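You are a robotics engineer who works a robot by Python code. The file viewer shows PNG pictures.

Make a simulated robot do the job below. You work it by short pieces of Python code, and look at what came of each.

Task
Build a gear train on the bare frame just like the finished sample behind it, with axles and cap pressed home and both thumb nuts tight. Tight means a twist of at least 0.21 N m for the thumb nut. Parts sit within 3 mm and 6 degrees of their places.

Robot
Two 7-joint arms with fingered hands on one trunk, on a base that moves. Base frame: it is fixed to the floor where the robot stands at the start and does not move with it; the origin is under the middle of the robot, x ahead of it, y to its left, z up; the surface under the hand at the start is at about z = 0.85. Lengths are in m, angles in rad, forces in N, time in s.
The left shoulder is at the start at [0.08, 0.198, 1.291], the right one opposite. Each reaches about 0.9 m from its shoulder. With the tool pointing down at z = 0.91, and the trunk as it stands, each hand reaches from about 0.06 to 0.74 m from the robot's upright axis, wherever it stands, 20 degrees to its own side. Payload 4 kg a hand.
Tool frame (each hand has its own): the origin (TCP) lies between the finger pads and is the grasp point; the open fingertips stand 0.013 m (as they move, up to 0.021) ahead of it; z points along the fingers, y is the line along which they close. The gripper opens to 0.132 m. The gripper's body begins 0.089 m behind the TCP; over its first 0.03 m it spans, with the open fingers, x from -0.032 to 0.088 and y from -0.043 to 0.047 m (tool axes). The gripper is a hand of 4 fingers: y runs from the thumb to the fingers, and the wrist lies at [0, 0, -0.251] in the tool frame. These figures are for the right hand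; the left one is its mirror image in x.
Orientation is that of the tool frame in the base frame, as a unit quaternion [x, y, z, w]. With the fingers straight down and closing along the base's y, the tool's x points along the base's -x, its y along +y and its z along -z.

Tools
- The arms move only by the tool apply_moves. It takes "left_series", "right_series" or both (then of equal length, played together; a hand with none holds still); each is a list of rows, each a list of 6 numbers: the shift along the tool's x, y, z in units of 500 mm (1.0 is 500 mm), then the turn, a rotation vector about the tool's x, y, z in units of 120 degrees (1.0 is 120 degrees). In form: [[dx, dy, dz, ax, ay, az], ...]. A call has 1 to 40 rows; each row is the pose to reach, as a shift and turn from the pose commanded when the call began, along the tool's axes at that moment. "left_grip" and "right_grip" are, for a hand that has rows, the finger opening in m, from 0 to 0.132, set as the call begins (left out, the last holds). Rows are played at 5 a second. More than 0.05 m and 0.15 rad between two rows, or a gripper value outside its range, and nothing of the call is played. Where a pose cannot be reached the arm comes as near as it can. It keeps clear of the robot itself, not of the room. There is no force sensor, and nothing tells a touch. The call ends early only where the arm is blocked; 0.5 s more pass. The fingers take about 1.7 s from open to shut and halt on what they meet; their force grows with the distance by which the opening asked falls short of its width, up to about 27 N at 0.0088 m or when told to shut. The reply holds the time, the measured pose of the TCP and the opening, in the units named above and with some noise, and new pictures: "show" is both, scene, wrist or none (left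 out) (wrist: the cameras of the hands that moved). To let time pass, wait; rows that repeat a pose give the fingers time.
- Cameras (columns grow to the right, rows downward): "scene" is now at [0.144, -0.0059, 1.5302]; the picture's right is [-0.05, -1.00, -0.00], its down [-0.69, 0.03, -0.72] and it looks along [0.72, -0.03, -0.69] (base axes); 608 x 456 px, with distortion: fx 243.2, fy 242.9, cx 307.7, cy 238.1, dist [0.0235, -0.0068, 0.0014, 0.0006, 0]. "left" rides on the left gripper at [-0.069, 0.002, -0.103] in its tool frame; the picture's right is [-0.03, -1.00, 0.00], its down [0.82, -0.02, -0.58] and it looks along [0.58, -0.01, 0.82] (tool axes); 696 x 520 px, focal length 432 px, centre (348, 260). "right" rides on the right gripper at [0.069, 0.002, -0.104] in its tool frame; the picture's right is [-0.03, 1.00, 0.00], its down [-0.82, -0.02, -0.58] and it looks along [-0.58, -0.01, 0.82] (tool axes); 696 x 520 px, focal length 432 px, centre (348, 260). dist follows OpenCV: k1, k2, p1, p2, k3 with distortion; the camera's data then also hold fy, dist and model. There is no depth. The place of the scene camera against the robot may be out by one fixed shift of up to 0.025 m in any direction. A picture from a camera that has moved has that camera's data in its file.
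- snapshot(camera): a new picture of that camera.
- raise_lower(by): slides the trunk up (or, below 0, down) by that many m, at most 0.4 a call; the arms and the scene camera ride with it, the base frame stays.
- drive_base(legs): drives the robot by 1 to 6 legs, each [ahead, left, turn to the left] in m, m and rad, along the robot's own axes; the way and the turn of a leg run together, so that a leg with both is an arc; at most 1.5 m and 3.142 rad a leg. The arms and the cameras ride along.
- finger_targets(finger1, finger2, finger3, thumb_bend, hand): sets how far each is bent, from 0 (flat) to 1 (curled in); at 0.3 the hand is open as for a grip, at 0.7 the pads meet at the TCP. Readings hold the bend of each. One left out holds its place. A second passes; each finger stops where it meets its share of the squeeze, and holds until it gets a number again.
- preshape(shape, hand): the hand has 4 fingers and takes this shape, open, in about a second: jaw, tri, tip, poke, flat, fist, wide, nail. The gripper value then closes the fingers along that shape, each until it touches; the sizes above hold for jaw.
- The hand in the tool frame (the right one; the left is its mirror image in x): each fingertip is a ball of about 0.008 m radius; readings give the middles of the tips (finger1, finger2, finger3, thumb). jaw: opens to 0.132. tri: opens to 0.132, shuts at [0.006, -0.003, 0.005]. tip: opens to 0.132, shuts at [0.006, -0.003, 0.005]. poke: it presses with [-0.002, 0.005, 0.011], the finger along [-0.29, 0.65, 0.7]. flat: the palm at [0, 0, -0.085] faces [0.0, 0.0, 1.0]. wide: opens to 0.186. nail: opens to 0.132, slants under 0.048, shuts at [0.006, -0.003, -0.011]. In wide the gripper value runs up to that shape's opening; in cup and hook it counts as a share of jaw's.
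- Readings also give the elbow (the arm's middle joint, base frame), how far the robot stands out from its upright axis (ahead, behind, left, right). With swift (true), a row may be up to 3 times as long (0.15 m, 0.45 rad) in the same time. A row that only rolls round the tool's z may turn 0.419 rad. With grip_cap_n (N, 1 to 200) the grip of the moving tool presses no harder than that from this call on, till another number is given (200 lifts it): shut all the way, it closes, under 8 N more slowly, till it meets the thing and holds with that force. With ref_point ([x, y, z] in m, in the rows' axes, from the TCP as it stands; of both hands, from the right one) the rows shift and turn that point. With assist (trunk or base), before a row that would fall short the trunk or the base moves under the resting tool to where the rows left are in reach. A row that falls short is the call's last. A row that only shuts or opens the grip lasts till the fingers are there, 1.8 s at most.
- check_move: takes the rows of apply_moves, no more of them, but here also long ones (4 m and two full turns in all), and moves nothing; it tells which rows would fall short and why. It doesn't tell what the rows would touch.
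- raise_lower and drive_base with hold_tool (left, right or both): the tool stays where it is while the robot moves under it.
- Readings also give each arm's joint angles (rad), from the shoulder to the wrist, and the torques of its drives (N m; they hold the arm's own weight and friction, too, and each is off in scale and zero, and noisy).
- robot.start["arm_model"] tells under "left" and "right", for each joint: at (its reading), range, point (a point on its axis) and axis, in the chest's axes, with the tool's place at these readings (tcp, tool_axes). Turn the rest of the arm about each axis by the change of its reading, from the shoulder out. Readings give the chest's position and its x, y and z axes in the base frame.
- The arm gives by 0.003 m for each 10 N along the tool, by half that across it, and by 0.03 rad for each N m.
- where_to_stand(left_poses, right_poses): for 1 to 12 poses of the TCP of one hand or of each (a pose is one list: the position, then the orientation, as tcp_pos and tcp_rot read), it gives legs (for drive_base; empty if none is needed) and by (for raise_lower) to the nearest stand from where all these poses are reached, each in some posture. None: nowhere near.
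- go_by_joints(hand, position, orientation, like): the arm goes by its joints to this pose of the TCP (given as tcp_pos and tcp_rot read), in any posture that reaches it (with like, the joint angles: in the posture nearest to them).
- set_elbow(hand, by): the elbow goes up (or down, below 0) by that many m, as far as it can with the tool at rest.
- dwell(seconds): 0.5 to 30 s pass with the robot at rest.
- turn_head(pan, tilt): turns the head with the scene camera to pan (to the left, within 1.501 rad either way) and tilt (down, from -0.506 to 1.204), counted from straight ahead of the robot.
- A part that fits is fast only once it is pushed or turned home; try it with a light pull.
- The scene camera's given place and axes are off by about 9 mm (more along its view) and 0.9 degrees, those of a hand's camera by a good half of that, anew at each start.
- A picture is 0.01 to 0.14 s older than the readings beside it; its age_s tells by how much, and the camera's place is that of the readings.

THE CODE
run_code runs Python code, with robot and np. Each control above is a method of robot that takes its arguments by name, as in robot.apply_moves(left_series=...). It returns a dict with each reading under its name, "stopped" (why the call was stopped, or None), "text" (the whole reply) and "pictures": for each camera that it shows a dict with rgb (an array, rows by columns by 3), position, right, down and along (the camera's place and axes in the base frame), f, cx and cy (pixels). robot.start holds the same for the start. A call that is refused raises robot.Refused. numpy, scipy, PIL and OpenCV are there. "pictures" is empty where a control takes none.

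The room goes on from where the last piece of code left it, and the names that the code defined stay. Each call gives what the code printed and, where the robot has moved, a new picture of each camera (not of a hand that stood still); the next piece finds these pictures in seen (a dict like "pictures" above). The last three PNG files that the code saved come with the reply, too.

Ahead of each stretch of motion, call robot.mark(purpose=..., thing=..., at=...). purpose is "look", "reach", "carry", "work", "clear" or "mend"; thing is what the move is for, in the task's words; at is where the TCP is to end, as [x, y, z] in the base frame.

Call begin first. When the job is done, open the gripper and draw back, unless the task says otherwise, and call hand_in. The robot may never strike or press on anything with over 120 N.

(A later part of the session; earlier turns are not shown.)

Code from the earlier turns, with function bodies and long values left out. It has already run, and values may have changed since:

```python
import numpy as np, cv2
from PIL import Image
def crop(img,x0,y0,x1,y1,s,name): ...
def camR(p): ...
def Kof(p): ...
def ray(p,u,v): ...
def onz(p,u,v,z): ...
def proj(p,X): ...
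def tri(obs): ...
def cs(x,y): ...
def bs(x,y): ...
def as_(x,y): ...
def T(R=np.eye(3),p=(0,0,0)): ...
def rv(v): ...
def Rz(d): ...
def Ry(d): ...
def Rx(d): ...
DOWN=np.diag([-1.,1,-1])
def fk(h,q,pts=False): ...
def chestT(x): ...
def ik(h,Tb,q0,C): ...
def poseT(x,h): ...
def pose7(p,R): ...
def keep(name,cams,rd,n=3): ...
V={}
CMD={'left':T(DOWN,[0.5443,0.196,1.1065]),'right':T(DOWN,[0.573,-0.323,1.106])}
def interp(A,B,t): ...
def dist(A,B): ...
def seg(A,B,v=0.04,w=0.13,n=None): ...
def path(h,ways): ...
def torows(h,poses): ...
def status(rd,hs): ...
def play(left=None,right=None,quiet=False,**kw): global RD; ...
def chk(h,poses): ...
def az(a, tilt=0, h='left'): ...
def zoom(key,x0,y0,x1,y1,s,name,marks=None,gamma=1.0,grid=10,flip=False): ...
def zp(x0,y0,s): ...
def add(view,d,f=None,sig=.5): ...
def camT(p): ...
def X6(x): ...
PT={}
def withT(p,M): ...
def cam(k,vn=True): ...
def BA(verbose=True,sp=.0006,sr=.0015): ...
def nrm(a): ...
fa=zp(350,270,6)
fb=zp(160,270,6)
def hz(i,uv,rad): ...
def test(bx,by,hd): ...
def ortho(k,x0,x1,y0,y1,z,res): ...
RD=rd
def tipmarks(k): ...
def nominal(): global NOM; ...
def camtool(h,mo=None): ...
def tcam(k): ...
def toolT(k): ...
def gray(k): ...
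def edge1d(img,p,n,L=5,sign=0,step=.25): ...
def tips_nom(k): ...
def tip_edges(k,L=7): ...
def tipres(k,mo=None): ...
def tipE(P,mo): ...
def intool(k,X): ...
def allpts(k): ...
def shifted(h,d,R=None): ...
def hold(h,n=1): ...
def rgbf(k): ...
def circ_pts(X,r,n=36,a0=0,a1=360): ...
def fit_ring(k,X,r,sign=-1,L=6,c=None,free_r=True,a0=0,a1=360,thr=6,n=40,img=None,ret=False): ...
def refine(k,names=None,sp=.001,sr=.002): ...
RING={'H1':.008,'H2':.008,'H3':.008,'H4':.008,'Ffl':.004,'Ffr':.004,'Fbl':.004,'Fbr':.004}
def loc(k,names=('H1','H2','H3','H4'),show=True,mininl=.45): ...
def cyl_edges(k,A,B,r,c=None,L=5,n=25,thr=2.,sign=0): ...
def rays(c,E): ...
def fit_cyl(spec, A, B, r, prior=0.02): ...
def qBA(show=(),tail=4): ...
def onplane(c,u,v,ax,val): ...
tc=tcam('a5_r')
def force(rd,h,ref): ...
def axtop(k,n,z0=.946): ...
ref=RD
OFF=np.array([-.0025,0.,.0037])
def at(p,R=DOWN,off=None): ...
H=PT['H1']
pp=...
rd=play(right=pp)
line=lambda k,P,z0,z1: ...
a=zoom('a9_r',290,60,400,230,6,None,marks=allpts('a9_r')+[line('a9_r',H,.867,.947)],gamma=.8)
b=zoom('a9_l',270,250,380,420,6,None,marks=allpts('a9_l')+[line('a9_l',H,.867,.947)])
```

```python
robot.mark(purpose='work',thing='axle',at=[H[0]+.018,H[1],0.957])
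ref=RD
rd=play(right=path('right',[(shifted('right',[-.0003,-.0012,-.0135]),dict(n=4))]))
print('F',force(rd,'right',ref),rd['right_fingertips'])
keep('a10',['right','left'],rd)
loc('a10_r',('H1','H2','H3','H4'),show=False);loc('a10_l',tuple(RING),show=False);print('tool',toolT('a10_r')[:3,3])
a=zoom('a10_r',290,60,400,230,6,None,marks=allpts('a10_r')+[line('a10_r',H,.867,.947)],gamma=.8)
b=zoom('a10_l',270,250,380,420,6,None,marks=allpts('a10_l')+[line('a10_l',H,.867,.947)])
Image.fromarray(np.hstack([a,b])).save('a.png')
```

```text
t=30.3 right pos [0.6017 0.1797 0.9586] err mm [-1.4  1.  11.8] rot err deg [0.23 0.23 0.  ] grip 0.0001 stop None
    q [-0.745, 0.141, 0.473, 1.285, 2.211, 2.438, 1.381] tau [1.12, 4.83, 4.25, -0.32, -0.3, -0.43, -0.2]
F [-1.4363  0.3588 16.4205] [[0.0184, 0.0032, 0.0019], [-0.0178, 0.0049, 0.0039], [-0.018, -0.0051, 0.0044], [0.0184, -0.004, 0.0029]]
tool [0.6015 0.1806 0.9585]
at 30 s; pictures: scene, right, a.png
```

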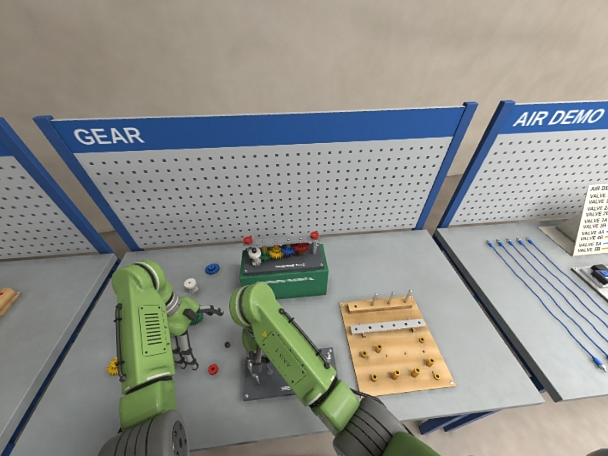

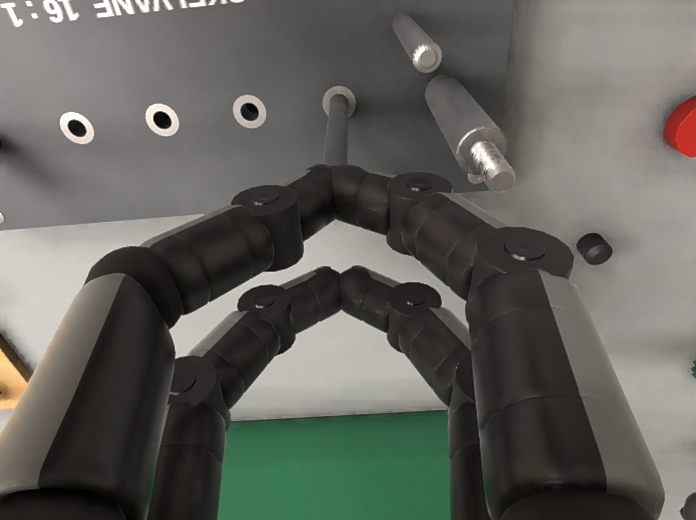

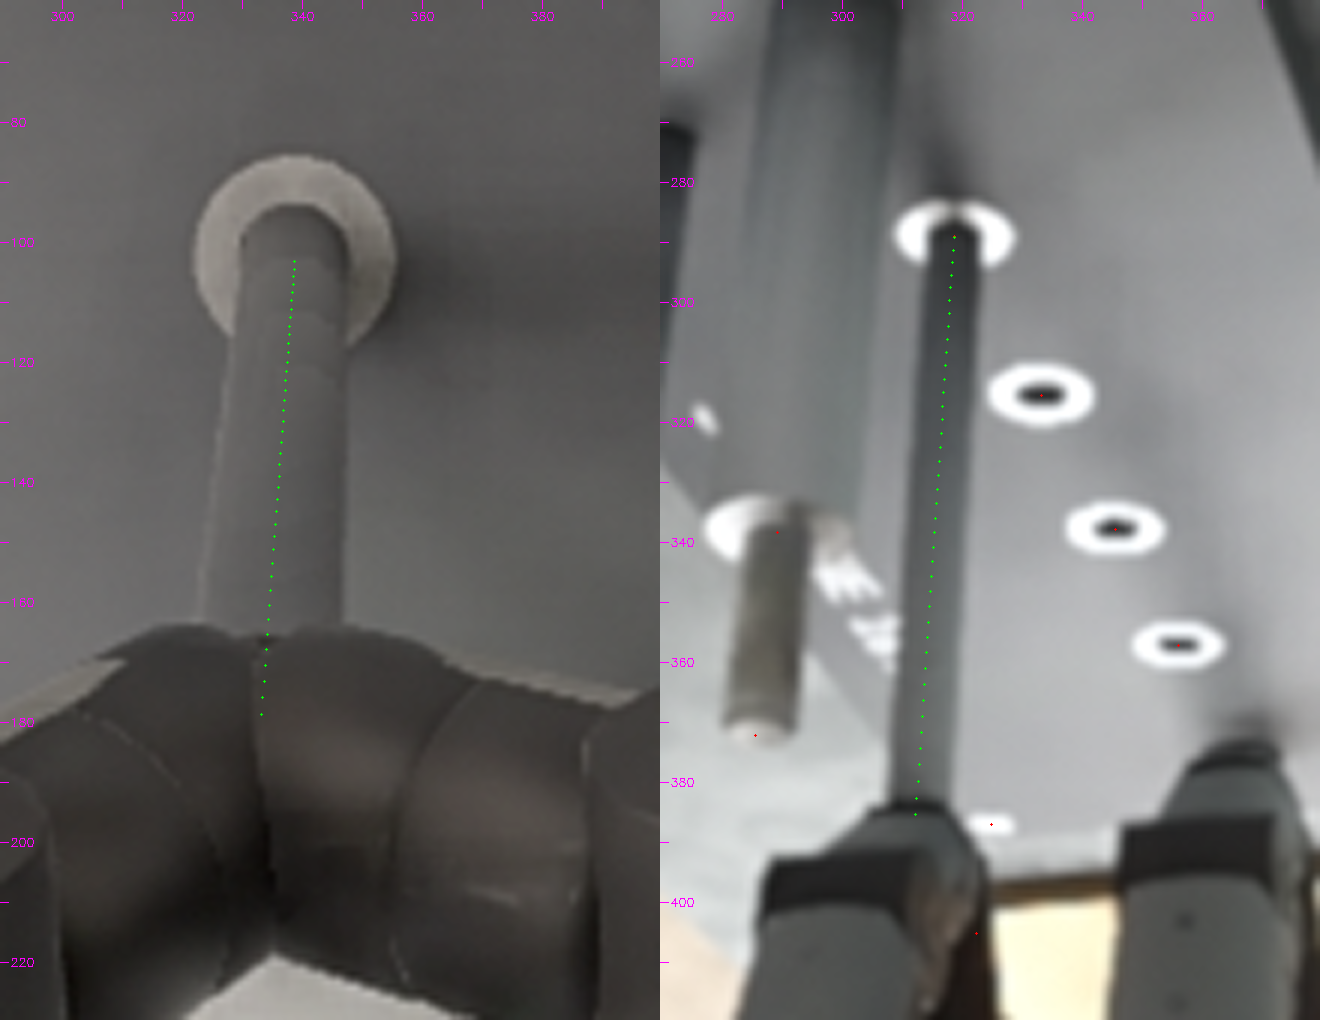

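```python
c=cam('p3_l');x=np.array([0.9035,0.1992,1.0926,0.062])
print('sample axle tops',hz(0,fa(677,1011),-.0025),hz(1,fa(266,1011),-.0025),hz(2,fb(1013,1011),-.0025),'base',hz(1,fa(247,232),.0075))
rd=play(right=path('right',[(shifted('right',[0,0,-.008]),dict(n=2))]))
print('F',force(rd,'right',ref),rd['right_fingertips'])
keep('a11',['right'],rd,n=1);loc('a11_r',('H1','H2','H3','H4'),show=False);print('tool',toolT('a11_r')[:3,3])
X=PT['X2'];OFFX=np.array([-.003,-.001,.003])
robot.mark(purpose='reach',thing='axle',at=[X[0]+.018,X[1],0.94])
up=at([H[0]+.018,H[1],.985])
pp=path('right',[(up,dict(n=3)),(at([X[0]+.0175,X[1],.985],off=OFFX),dict(v=.042))])
rd=play(right=pp[:3]);keep('a12',['left'],rd)
rd=play(right=pp[3:],right_grip=.026)
keep('b1',['right'],rd)
loc('a12_l',tuple(RING),show=False)
a=zoom('a12_l',270,250,380,420,6,None,marks=allpts('a12_l')+[line('a12_l',H,.867,.947)])
b=zoom('a9_l',270,250,380,420,6,None,marks=allpts('a9_l')+[line('a9_l',H,.867,.947)])
Image.fromarray(np.hstack([a,b])).save('a.png')
zoom('b1_r',148,0,548,300,3,'b.png',marks=allpts('b1_r'),gamma=.8)
print('tool',toolT('b1_r')[:3,3],intool('b1_r',X))
```

```text
sample axle tops 1097.3 1097.5 1097.6 base 1016.2
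t=31.2 right pos [0.6028 0.1804 0.9573] err mm [-0.3  1.7 18.5] rot err deg [0.57 0.34 0.  ] grip 0.0026 stop None
    q [-0.742, 0.15, 0.463, 1.281, 2.225, 2.426, 1.388] tau [0.85, 0.91, 0.05, -3.96, -0.62, -1.04, -0.19]
F [-5.2672 -3.548  30.6894] [[0.0185, 0.0033, 0.0007], [-0.0178, 0.0049, 0.0039], [-0.0182, -0.0055, 0.0044], [0.0184, -0.004, 0.0029]]
tool [0.6019 0.1808 0.9571]
t=32.4 right pos [0.6003 0.1781 0.9825] err mm [-3.1 -1.8  1.2] rot err deg [0. 0. 0.] grip 0.0 stop None
    q [-0.75, 0.108, 0.571, 1.283, 2.103, 2.569, 1.283] tau [0.82, 11.9, 11.51, 4.33, -0.06, -0.07, -0.2]
t=35.5 right pos [ 0.7999 -0.173   0.9821] err mm [-0.2 -3.3  0.1] rot err deg [0. 0. 0.] grip 0.0263 stop None
    q [0.087, 0.431, 0.442, 0.946, 2.307, 2.29, 0.649] tau [0.21, 14.73, 12.42, 5.17, -0.13, 0.0, -0.18]
tool [ 0.7978 -0.1728  0.9823] [0.0182 0.0021 0.0321]
at 36 s; pictures: scene, right, a.png, b.png
```

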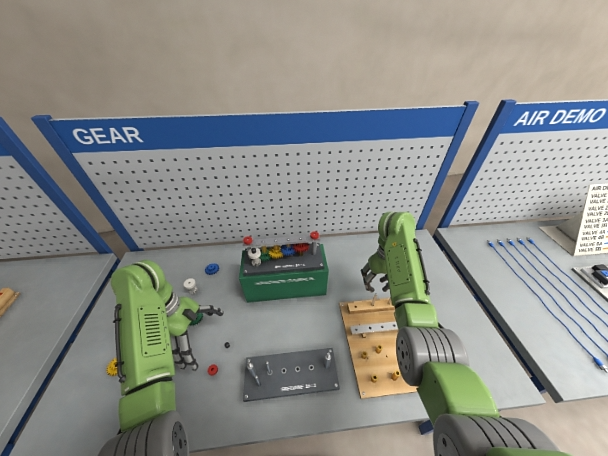

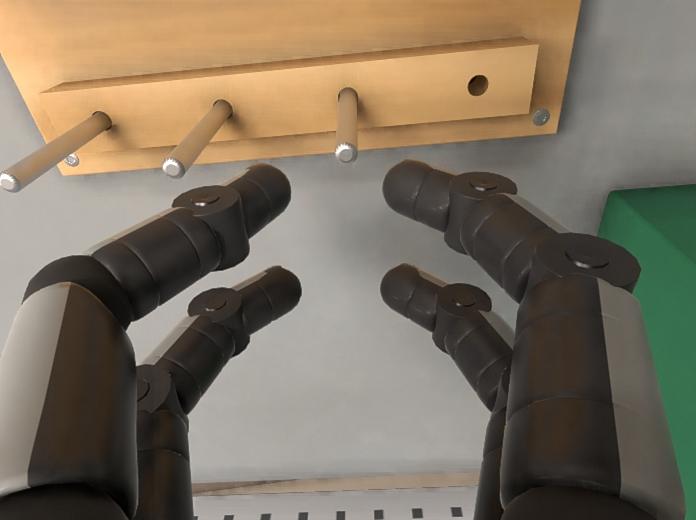

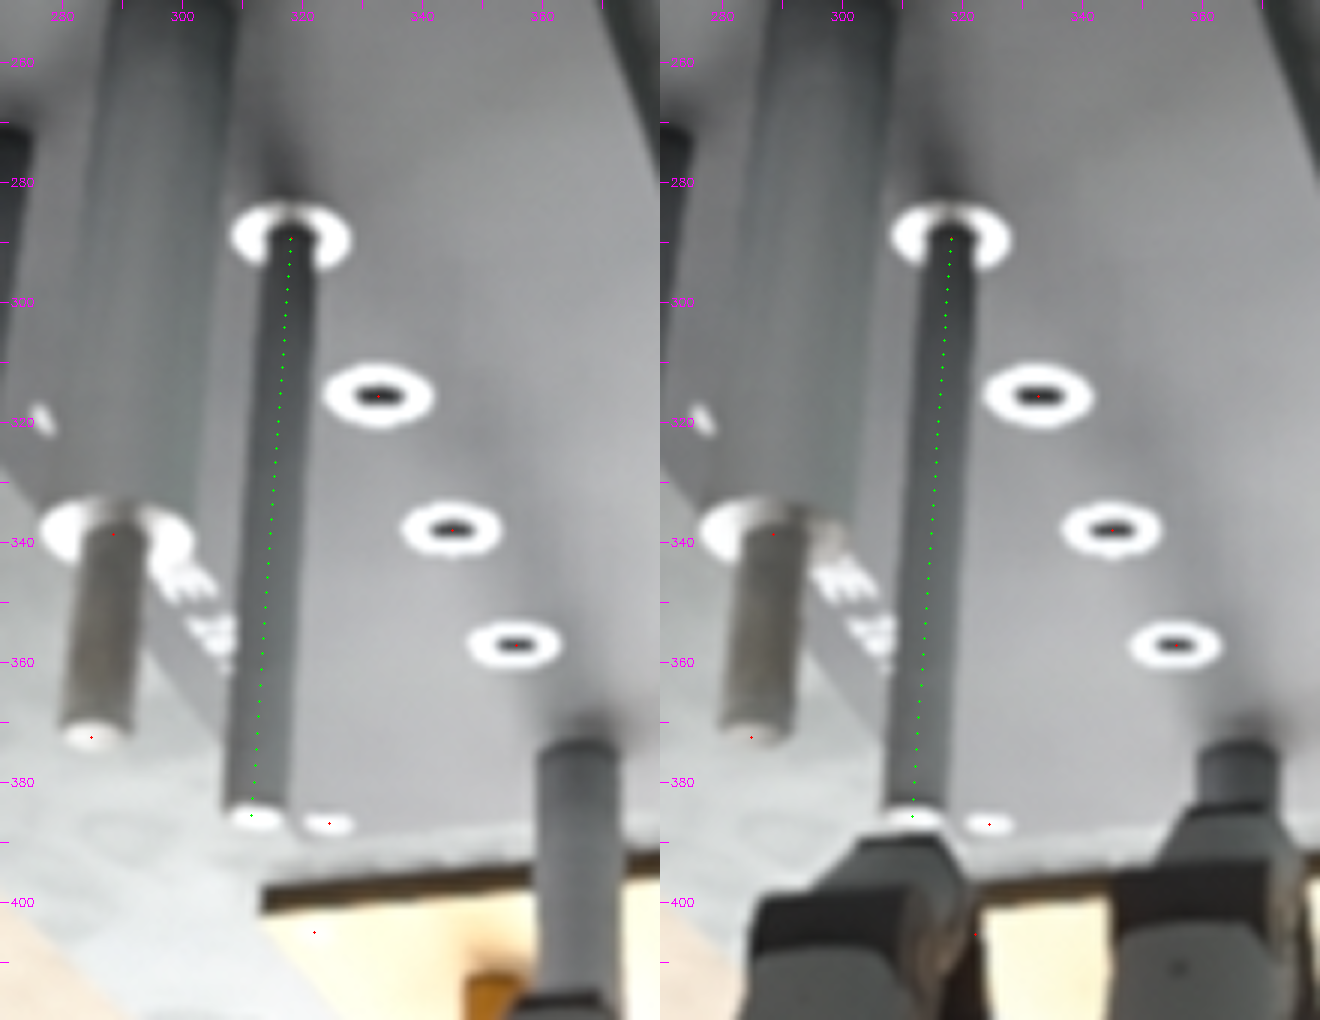

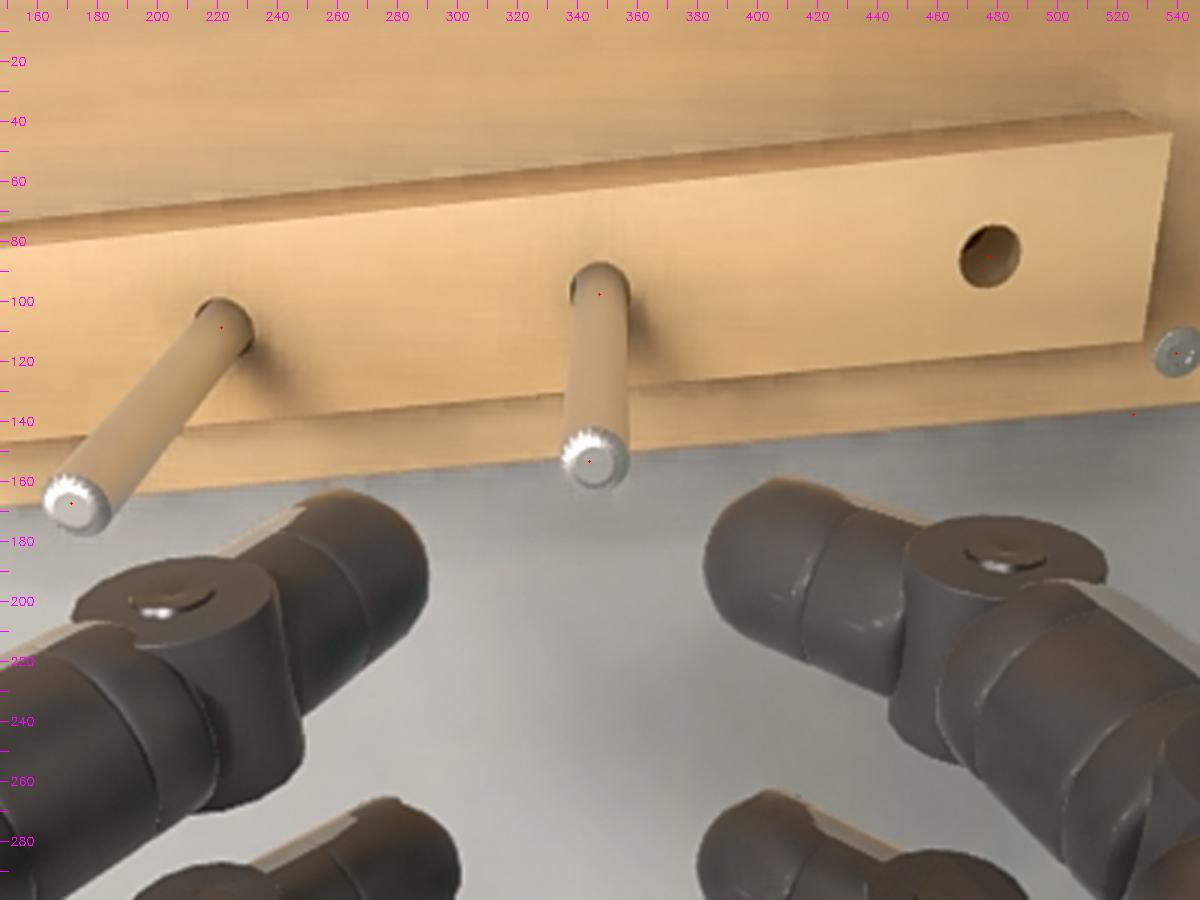

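```python
def axle_in_tool(k,guess,ztop=.9502):
    o=fit_ring(k,np.r_[guess[:2],ztop-.0013],.00375,sign=0,L=6,thr=4,free_r=False)
    return o,intool(k,np.r_[o['X'][:2],ztop])
o,t=axle_in_tool('b1_r',PT['X2']);print(o['X'],o['inl'],t)
d=np.array([.0172-t[0],t[1],-(t[2]+.010)-.0025]);print(d)
rd=play(right=path('right',[(shifted('right',d),dict(n=4))]))
keep('b2',['right'],rd)
o,t=axle_in_tool('b2_r',PT['X2']);print(o['X'],o['inl'],t,'tool',toolT('b2_r')[:3,3])
tc=tcam('b2_r');tl=[(proj(tc,[[.018,0,z] for z in np.arange(-.009,.06,.002)]),(0,255,0))]
zoom('b2_r',240,100,440,300,5,'a.png',marks=allpts('b2_r')+tl+[(o['E'],(0,0,255))],gamma=.8)
```

```text
[ 0.78   -0.1699  0.9489] 0.95 [0.0178 0.003  0.0321]
[-0.0006  0.003  -0.0446]
t=36.8 right pos [ 0.7986 -0.1686  0.9376] err mm [-0.9 -1.9  0.2] rot err deg [0.   0.11 0.  ] grip 0.0263 stop None
    q [0.079, 0.459, 0.33, 0.925, 2.412, 2.121, 0.763] tau [0.57, 14.97, 12.44, 5.24, -0.03, -0.17, -0.2]
[ 0.7812 -0.1698  0.9489] 0.975 [ 0.0172 -0.0018 -0.0113] tool [ 0.7984 -0.168   0.9388]
at 37 s; pictures: scene, right, a.png
```

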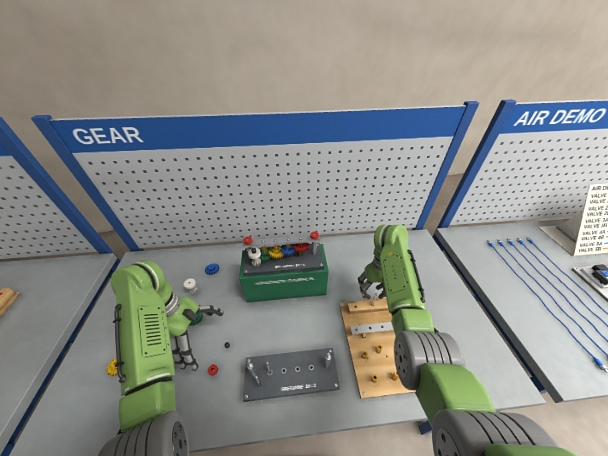

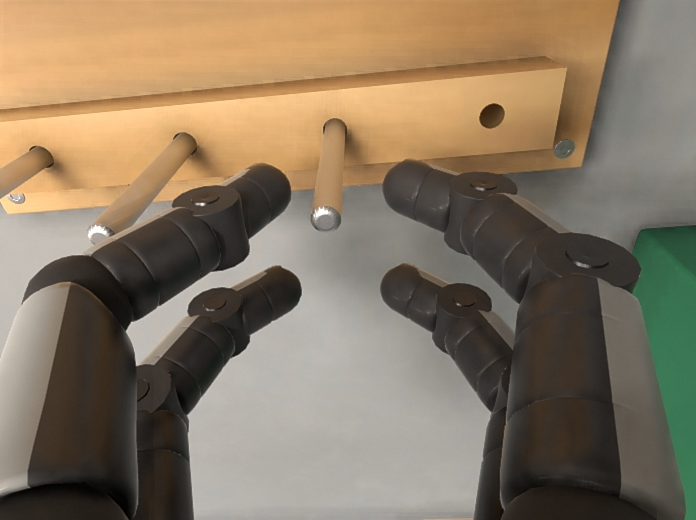

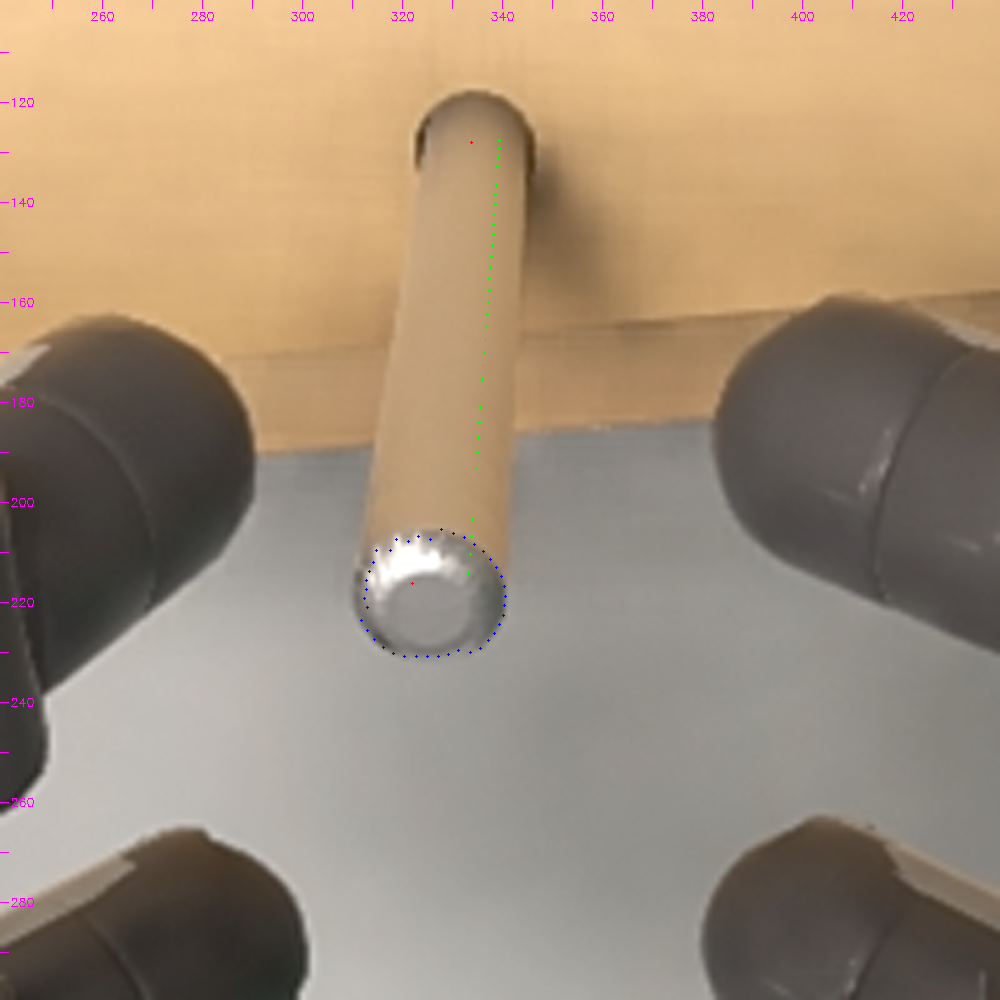

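```python
def offs(k): 
    h=V[k]['cam'];return (toolT(k)[:3,3]*.6+np.array(V[k]['rd'][h+'_tcp_pos'])*.4)-CMD[h][:3,3]
OFF=offs('b2_r');print(OFF)
A=shifted('right',[0,-.0012,0])
rd=play(right=[A]*4,right_grip=0.0);print(rd['right_fingertips'])
def carry_axle(n,name):
    H=PT[n];robot.mark(purpose='carry',thing='axle',at=[H[0]+.018,H[1],0.94])
    B=shifted('right',[0,0,.036]);G=at([H[0]+.0175,H[1],.964])
    M=B.copy();M[:3,3]+=[-.02,.025,.018]
    M2=G.copy();M2[:3,3]=G[:3,3]+[.06,-.012,.022]
    M3=G.copy();M3[:3,3]=G[:3,3]+[.012,0,.008]
    pp=path('right',[(B,dict(n=3)),(M,dict(n=1)),(M2,dict(v=.04)),(M3,dict(n=2)),(G,dict(n=2))])
    rd=play(right=pp);print(rd['right_fingertips'])
    return see_axle(n,name)
def see_axle(n,name):
    H=PT[n];keep(name,['right','left'],RD);kr,kl=name+'_r',name+'_l'
    loc(kr,('H1','H2','H3','H4'),show=False);loc(kl,tuple(RING),show=False);M=toolT(kr);print('tool',M[:3,3],'off',offs(kr))
    zb=M[2,3]+.0105-.091;P=M[:3,3]+[-.018,0,0]
    A,B,ED=fit_cyl([(kr,zb+.008,zb+.055),(kl,zb+.005,zb+.055)],[P[0],P[1],zb],[P[0],P[1],zb+.075],.00375)
    print('err mm',(A-H)*1000)
    u=proj(cam(kl),A)[0].astype(int)
    a=zoom(kr,290,60,400,230,6,None,marks=allpts(kr)+[(ED[kr][:,:2],(0,255,0))],gamma=.8)
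    b=zoom(kl,u[0]-55,u[1]-60,u[0]+55,u[1]+110,6,None,marks=allpts(kl)+[(ED[kl][:,:2],(0,255,0)),(proj(cam(kl),A),(0,0,255))])
    Image.fromarray(np.hstack([a,b])).save('a.png');return A,B
A,B=carry_axle('H2','b3')
```

```text
[-0.001  -0.0015  0.0009]
t=38.1 right pos [ 0.7984 -0.1695  0.9391] err mm [-1.1 -1.6  1.7] rot err deg [0. 0. 0.] grip 0.0044 stop None
    q [0.08, 0.461, 0.328, 0.925, 2.414, 2.121, 0.763] tau [0.84, 15.27, 12.09, 5.06, 0.05, -0.17, -0.15]
[[0.018, 0.0138, 0.0049], [-0.0176, 0.008, 0.0052], [-0.0182, -0.008, 0.0049], [0.018, -0.0091, 0.0046]]
t=42.4 right pos [0.6013 0.1416 0.9658] err mm [-2.7  1.1  2.7] rot err deg [0. 0. 0.] grip 0.003 stop None
    q [-0.682, 0.031, 0.538, 1.372, 2.14, 2.522, 1.251] tau [0.5, 9.98, 11.36, 5.41, -0.03, -0.04, -0.24]
[[0.0177, 0.0111, 0.0046], [-0.0179, 0.0045, 0.004], [-0.0184, -0.0058, 0.0034], [0.0182, -0.0059, 0.004]]
tool [0.6021 0.1419 0.9663] off [-0.0022  0.0012  0.003 ]
cyl [0.5854 0.1424 0.8858] [0.5841 0.1442 0.9608] r [4.03 3.68] inl 0.89 lean deg [-0.96  1.39]
err mm [-0.134   3.3578 18.9759]
at 42 s; pictures: scene, right, a.png
```

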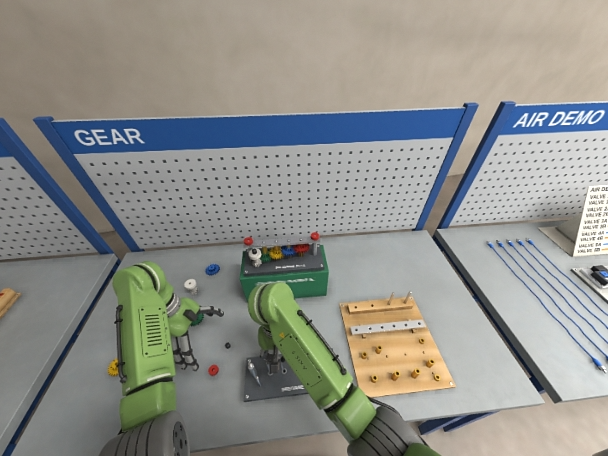

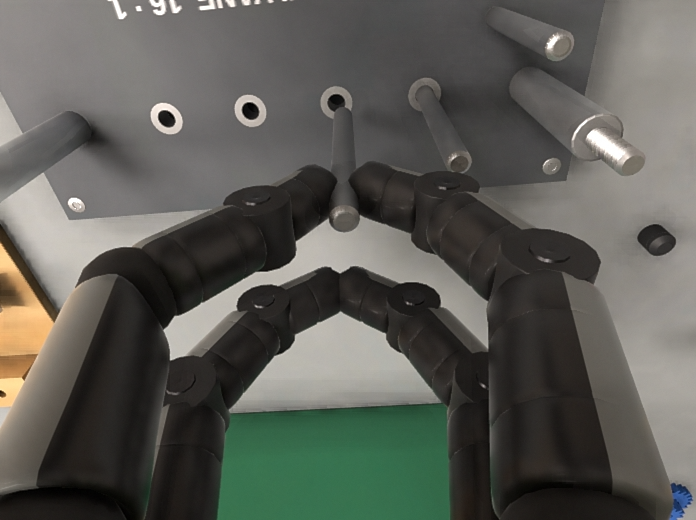

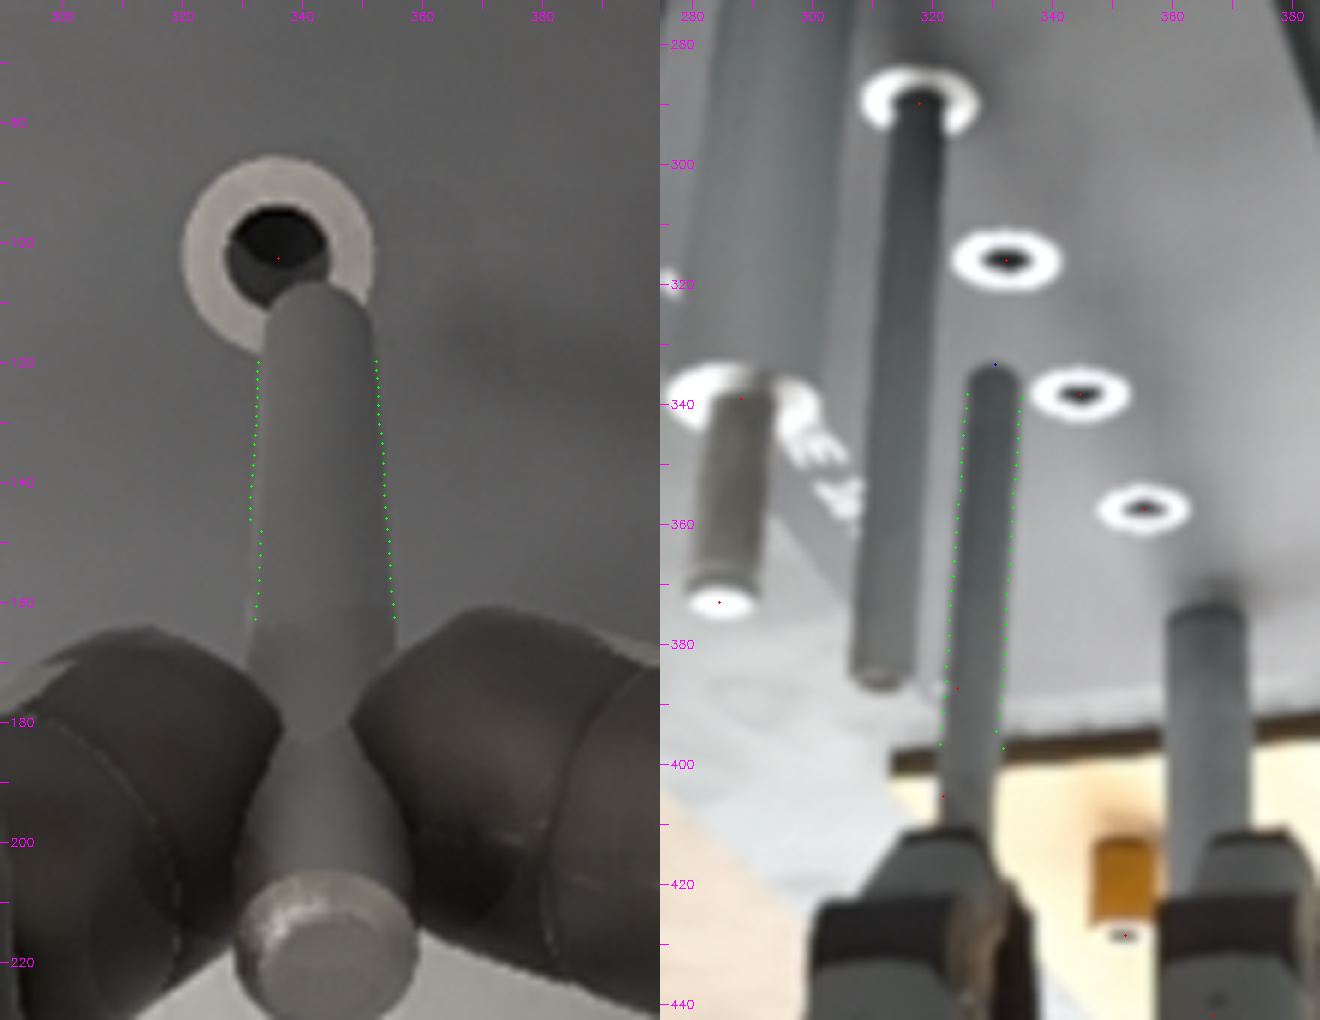

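```python
def aligned(h,A,B,target,gain=1.):
    d=(B-A)/nrm(B-A);w=np.cross(d,[0,0,1.])*gain;R=rv(w)
    return T(p=target)@T(R)@T(p=-A)@CMD[h]
H=PT['H2']
rd=play(right=path('right',[(aligned('right',A,B,H+[0,0,.003]),dict(n=3))]))
A,B=see_axle('H2','b4')
```

```text
t=43.5 right pos [0.6032 0.136  0.9521] err mm [-2.3  0.7  5.4] rot err deg [ 0.1  -0.16 -0.  ] grip 0.003 stop None
    q [-0.651, 0.033, 0.483, 1.393, 2.229, 2.449, 1.286] tau [0.78, 10.34, 11.09, 4.49, -0.07, 0.03, -0.24]
tool [0.6034 0.135  0.9512] off [-0.0021  0.0001  0.0048]
cyl [0.5859 0.1385 0.8707] [0.5849 0.1354 0.9457] r [3.63 3.7 ] inl 0.85 lean deg [-0.77 -2.36]
err mm [ 0.3749 -0.5225  3.8286]
at 43 s; pictures: scene, right, a.png
```

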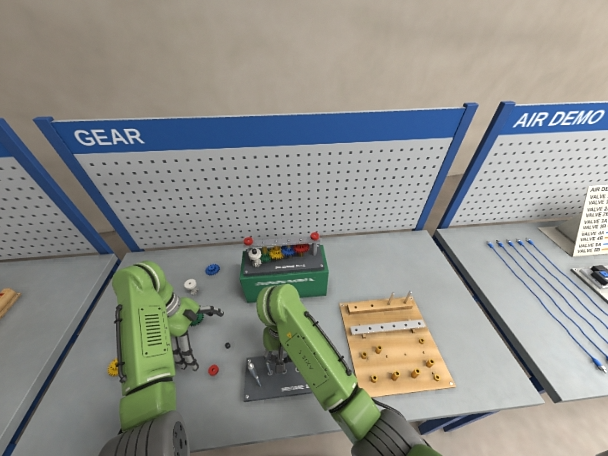

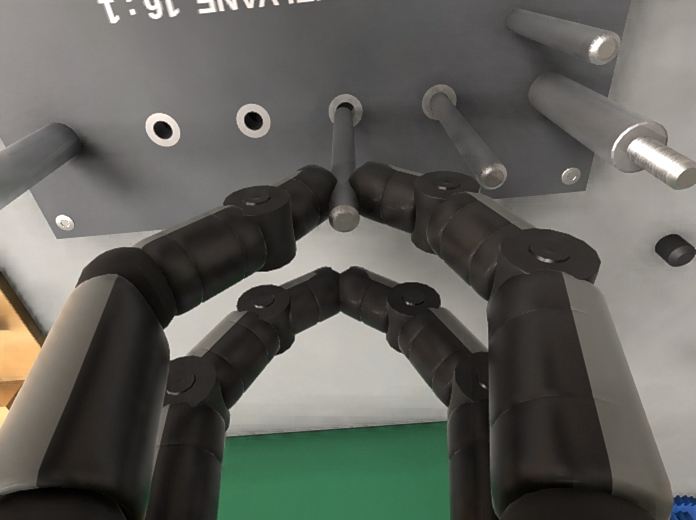

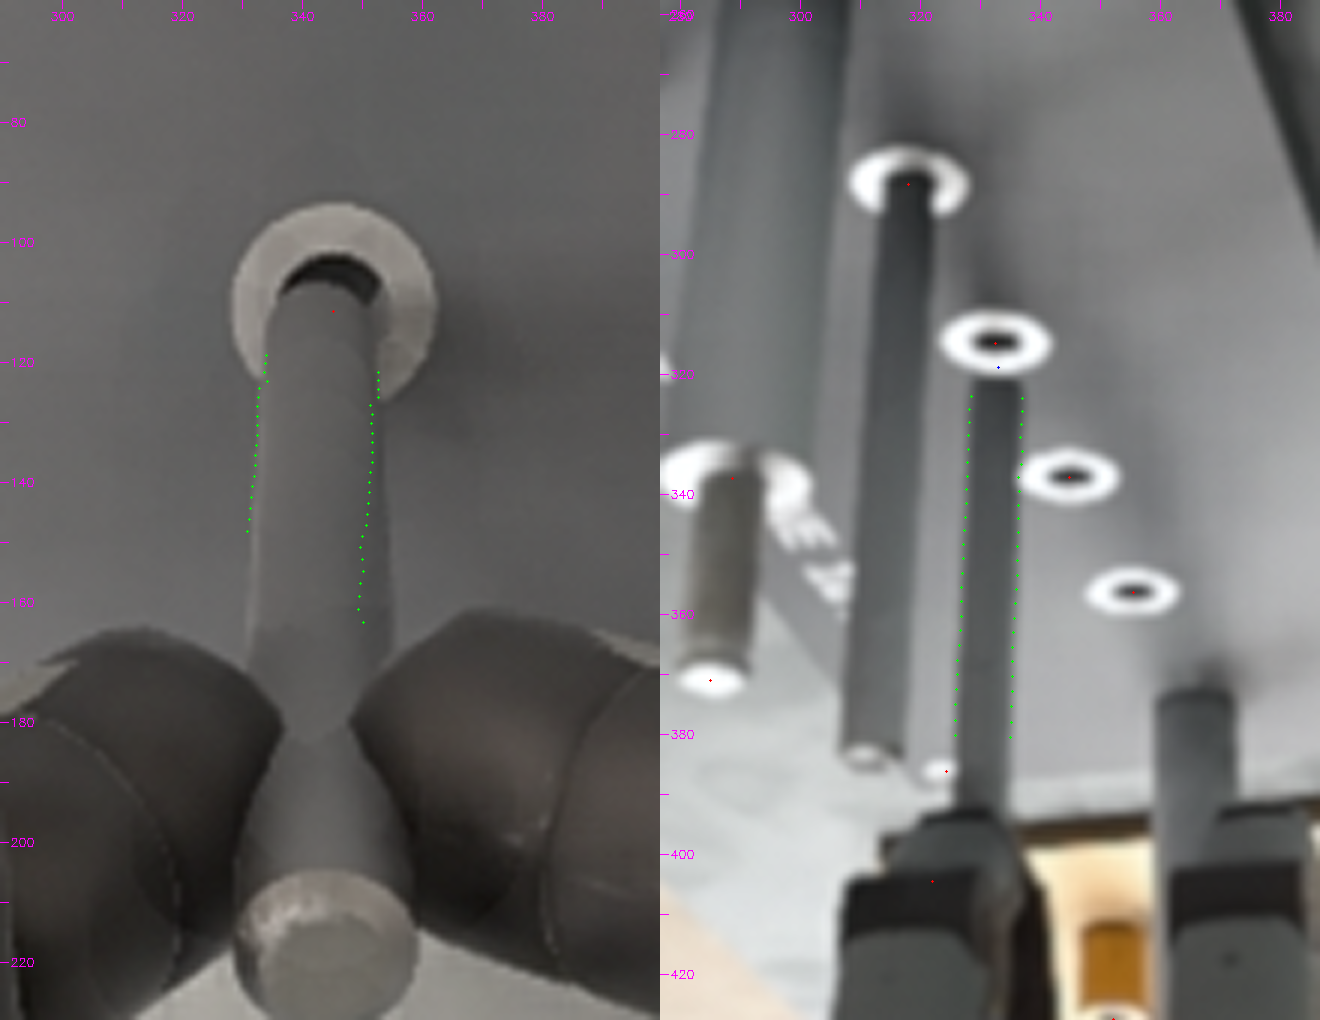

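```python
def carried(k0,k1,P): return (toolT(k1)@np.linalg.inv(toolT(k0))@np.r_[P,1])[:3]
A0,B0=np.array([0.5854,0.1424,0.8858]),np.array([0.5841,0.1442,0.9608])
A,B=carried('b3_r','b4_r',A0),carried('b3_r','b4_r',B0);print((A-H)*1000,np.degrees((B-A)[:2]/.075))
print('top z',onplane(cam('b4_r'),344,220,0,B[0]))
robot.mark(purpose='work',thing='axle',at=[H[0]+.018,H[1],0.935])
ref=RD
e=H-A
G=shifted('right',[e[0],np.clip(e[1],0,.001),-.0035]);G2=G.copy();G2[2,3]-=.0125
rd=play(right=path('right',[(G,dict(n=2)),(G2,dict(n=4))]))
print('F',force(rd,'right',ref),rd['right_fingertips'])
keep('b5',['right','left'],rd);loc('b5_r',('H1','H2','H3','H4'),show=False);loc('b5_l',tuple(RING),show=False);print('tool',toolT('b5_r')[:3,3],offs('b5_r'))
def pair(name,H,x0=290,y0=60,w=110,h=180,s=6,z1=.947):
    kr,kl=name+'_r',name+'_l';u=proj(cam(kl),H)[0].astype(int)
    a=zoom(kr,x0,y0,x0+w,y0+h,s,None,marks=allpts(kr)+[line(kr,H,.867,z1)],gamma=.8)
    b=zoom(kl,u[0]-w//2,u[1]-40,u[0]-w//2+w,u[1]-40+h,s,None,marks=allpts(kl)+[line(kl,H,.867,z1)])
    Image.fromarray(np.hstack([a,b])).save('a.png')
pair('b5',H)
```

```text
[ 0.1453 -1.2174  4.0908] [-0.2701 -0.2201]
top z [0.5853 0.1375 0.9642]
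t=45.8 right pos [0.6037 0.1337 0.9328] err mm [-1.6 -2.6  2.1] rot err deg [ 0.1   0.07 -0.11] grip 0.003 stop None
    q [-0.651, 0.049, 0.429, 1.388, 2.286, 2.368, 1.344] tau [0.09, 10.77, 10.5, 4.64, 0.07, -0.14, -0.14]
F [-1.4943 -2.9621  2.7816] [[0.0177, 0.0111, 0.0046], [-0.0179, 0.0045, 0.004], [-0.0184, -0.0058, 0.0034], [0.0182, -0.0059, 0.004]]
tool [0.6032 0.1351 0.934 ] [-0.0019 -0.0018  0.0028]
at 46 s; pictures: scene, right, a.png
```

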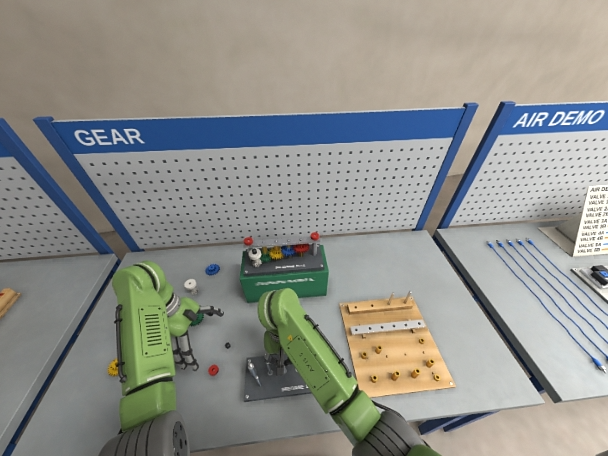

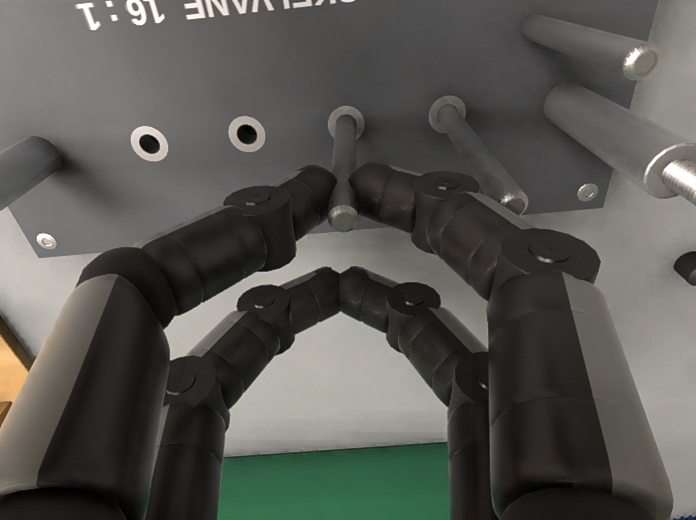

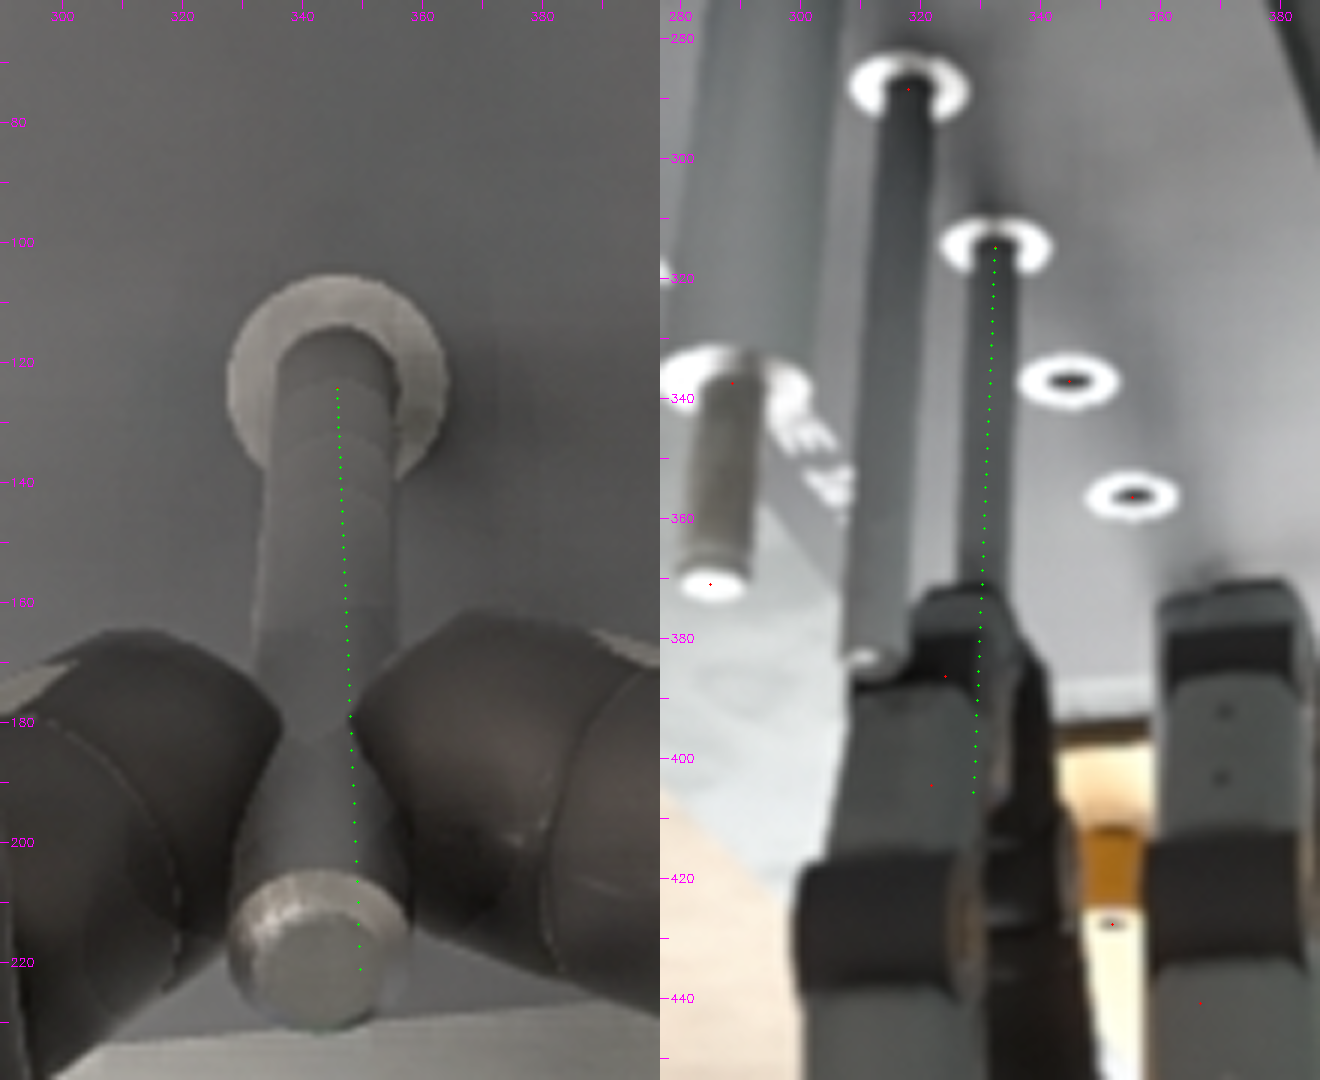

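```python
def next_axle(xn,name):
    X=PT[xn];robot.mark(purpose='clear',thing='axle',at=list(CMD['right'][:3,3]+[0,0,.04]))
    up=shifted('right',[0,0,.042]);play(right=hold('right')+path('right',[(up,dict(n=3))]),right_grip=.0115,quiet=True)
    robot.mark(purpose='reach',thing='axle',at=[X[0]+.018,X[1],0.94])
    G=at([X[0]+.0172,X[1],.975],off=np.array([-.0015,-.0018,.001]))
    M=interp(CMD['right'],G,.5);M[2,3]=.99
    play(right=path('right',[(M,dict(v=.045)),(G,dict(v=.04))]),right_grip=.026)
    keep(name+'1',['right','left'],RD)
    o,t=axle_in_tool(name+'1_r',X);print(o['X'],o['inl'],t)
    d=np.array([.0172-t[0],t[1]*.7,-(t[2]+.009)]);print(d)
    assert nrm(d[:2])<.006 and o['inl']>.6
    play(right=path('right',[(shifted('right',d),dict(n=3))]))
    keep(name+'2',['right'],RD);k=name+'2_r'
    o,t=axle_in_tool(k,o['X']);print(o['X'],o['inl'],t,'tool',toolT(k)[:3,3])
    zoom(k,240,100,440,300,4,'a.png',marks=allpts(k)+tl+[(o['E'],(0,0,255))],gamma=.8)
    loc(name+'1_l',tuple(RING),show=False)
    zoom(name+'1_l',260,260,400,450,5,'b.png',marks=[line(name+'1_l',PT[n],.867,.947) for n in('H1','H2','H3','H4')])
    return t
t=next_axle('X3','c')
```

```text
t=50.4 right pos [ 0.7992 -0.2294  0.978 ] err mm [-2.6 -0.7  4. ] rot err deg [0.34 0.46 0.11] grip 0.0269 stop None
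    q [0.194, 0.482, 0.391, 0.909, 2.344, 2.238, 0.574] tau [0.07, 15.16, 12.02, 5.38, 0.01, -0.14, -0.18]
[ 0.7834 -0.2303  0.9489] 0.875 [ 0.0139 -0.0006  0.0284]
[ 0.0033 -0.0004 -0.0374]
t=52.0 right pos [ 0.8011 -0.2286  0.94  ] err mm [-4.   0.5  3.4] rot err deg [0.23 0.23 0.23] grip 0.0269 stop None
    q [0.192, 0.529, 0.276, 0.867, 2.447, 2.063, 0.681] tau [0.36, 15.88, 11.71, 4.79, -0.1, -0.07, -0.15]
[ 0.7841 -0.2299  0.9489] 0.9 [ 0.017  -0.0004 -0.0106] tool [ 0.8011 -0.2294  0.9395]
at 52 s; pictures: scene, right, a.png, b.png
```

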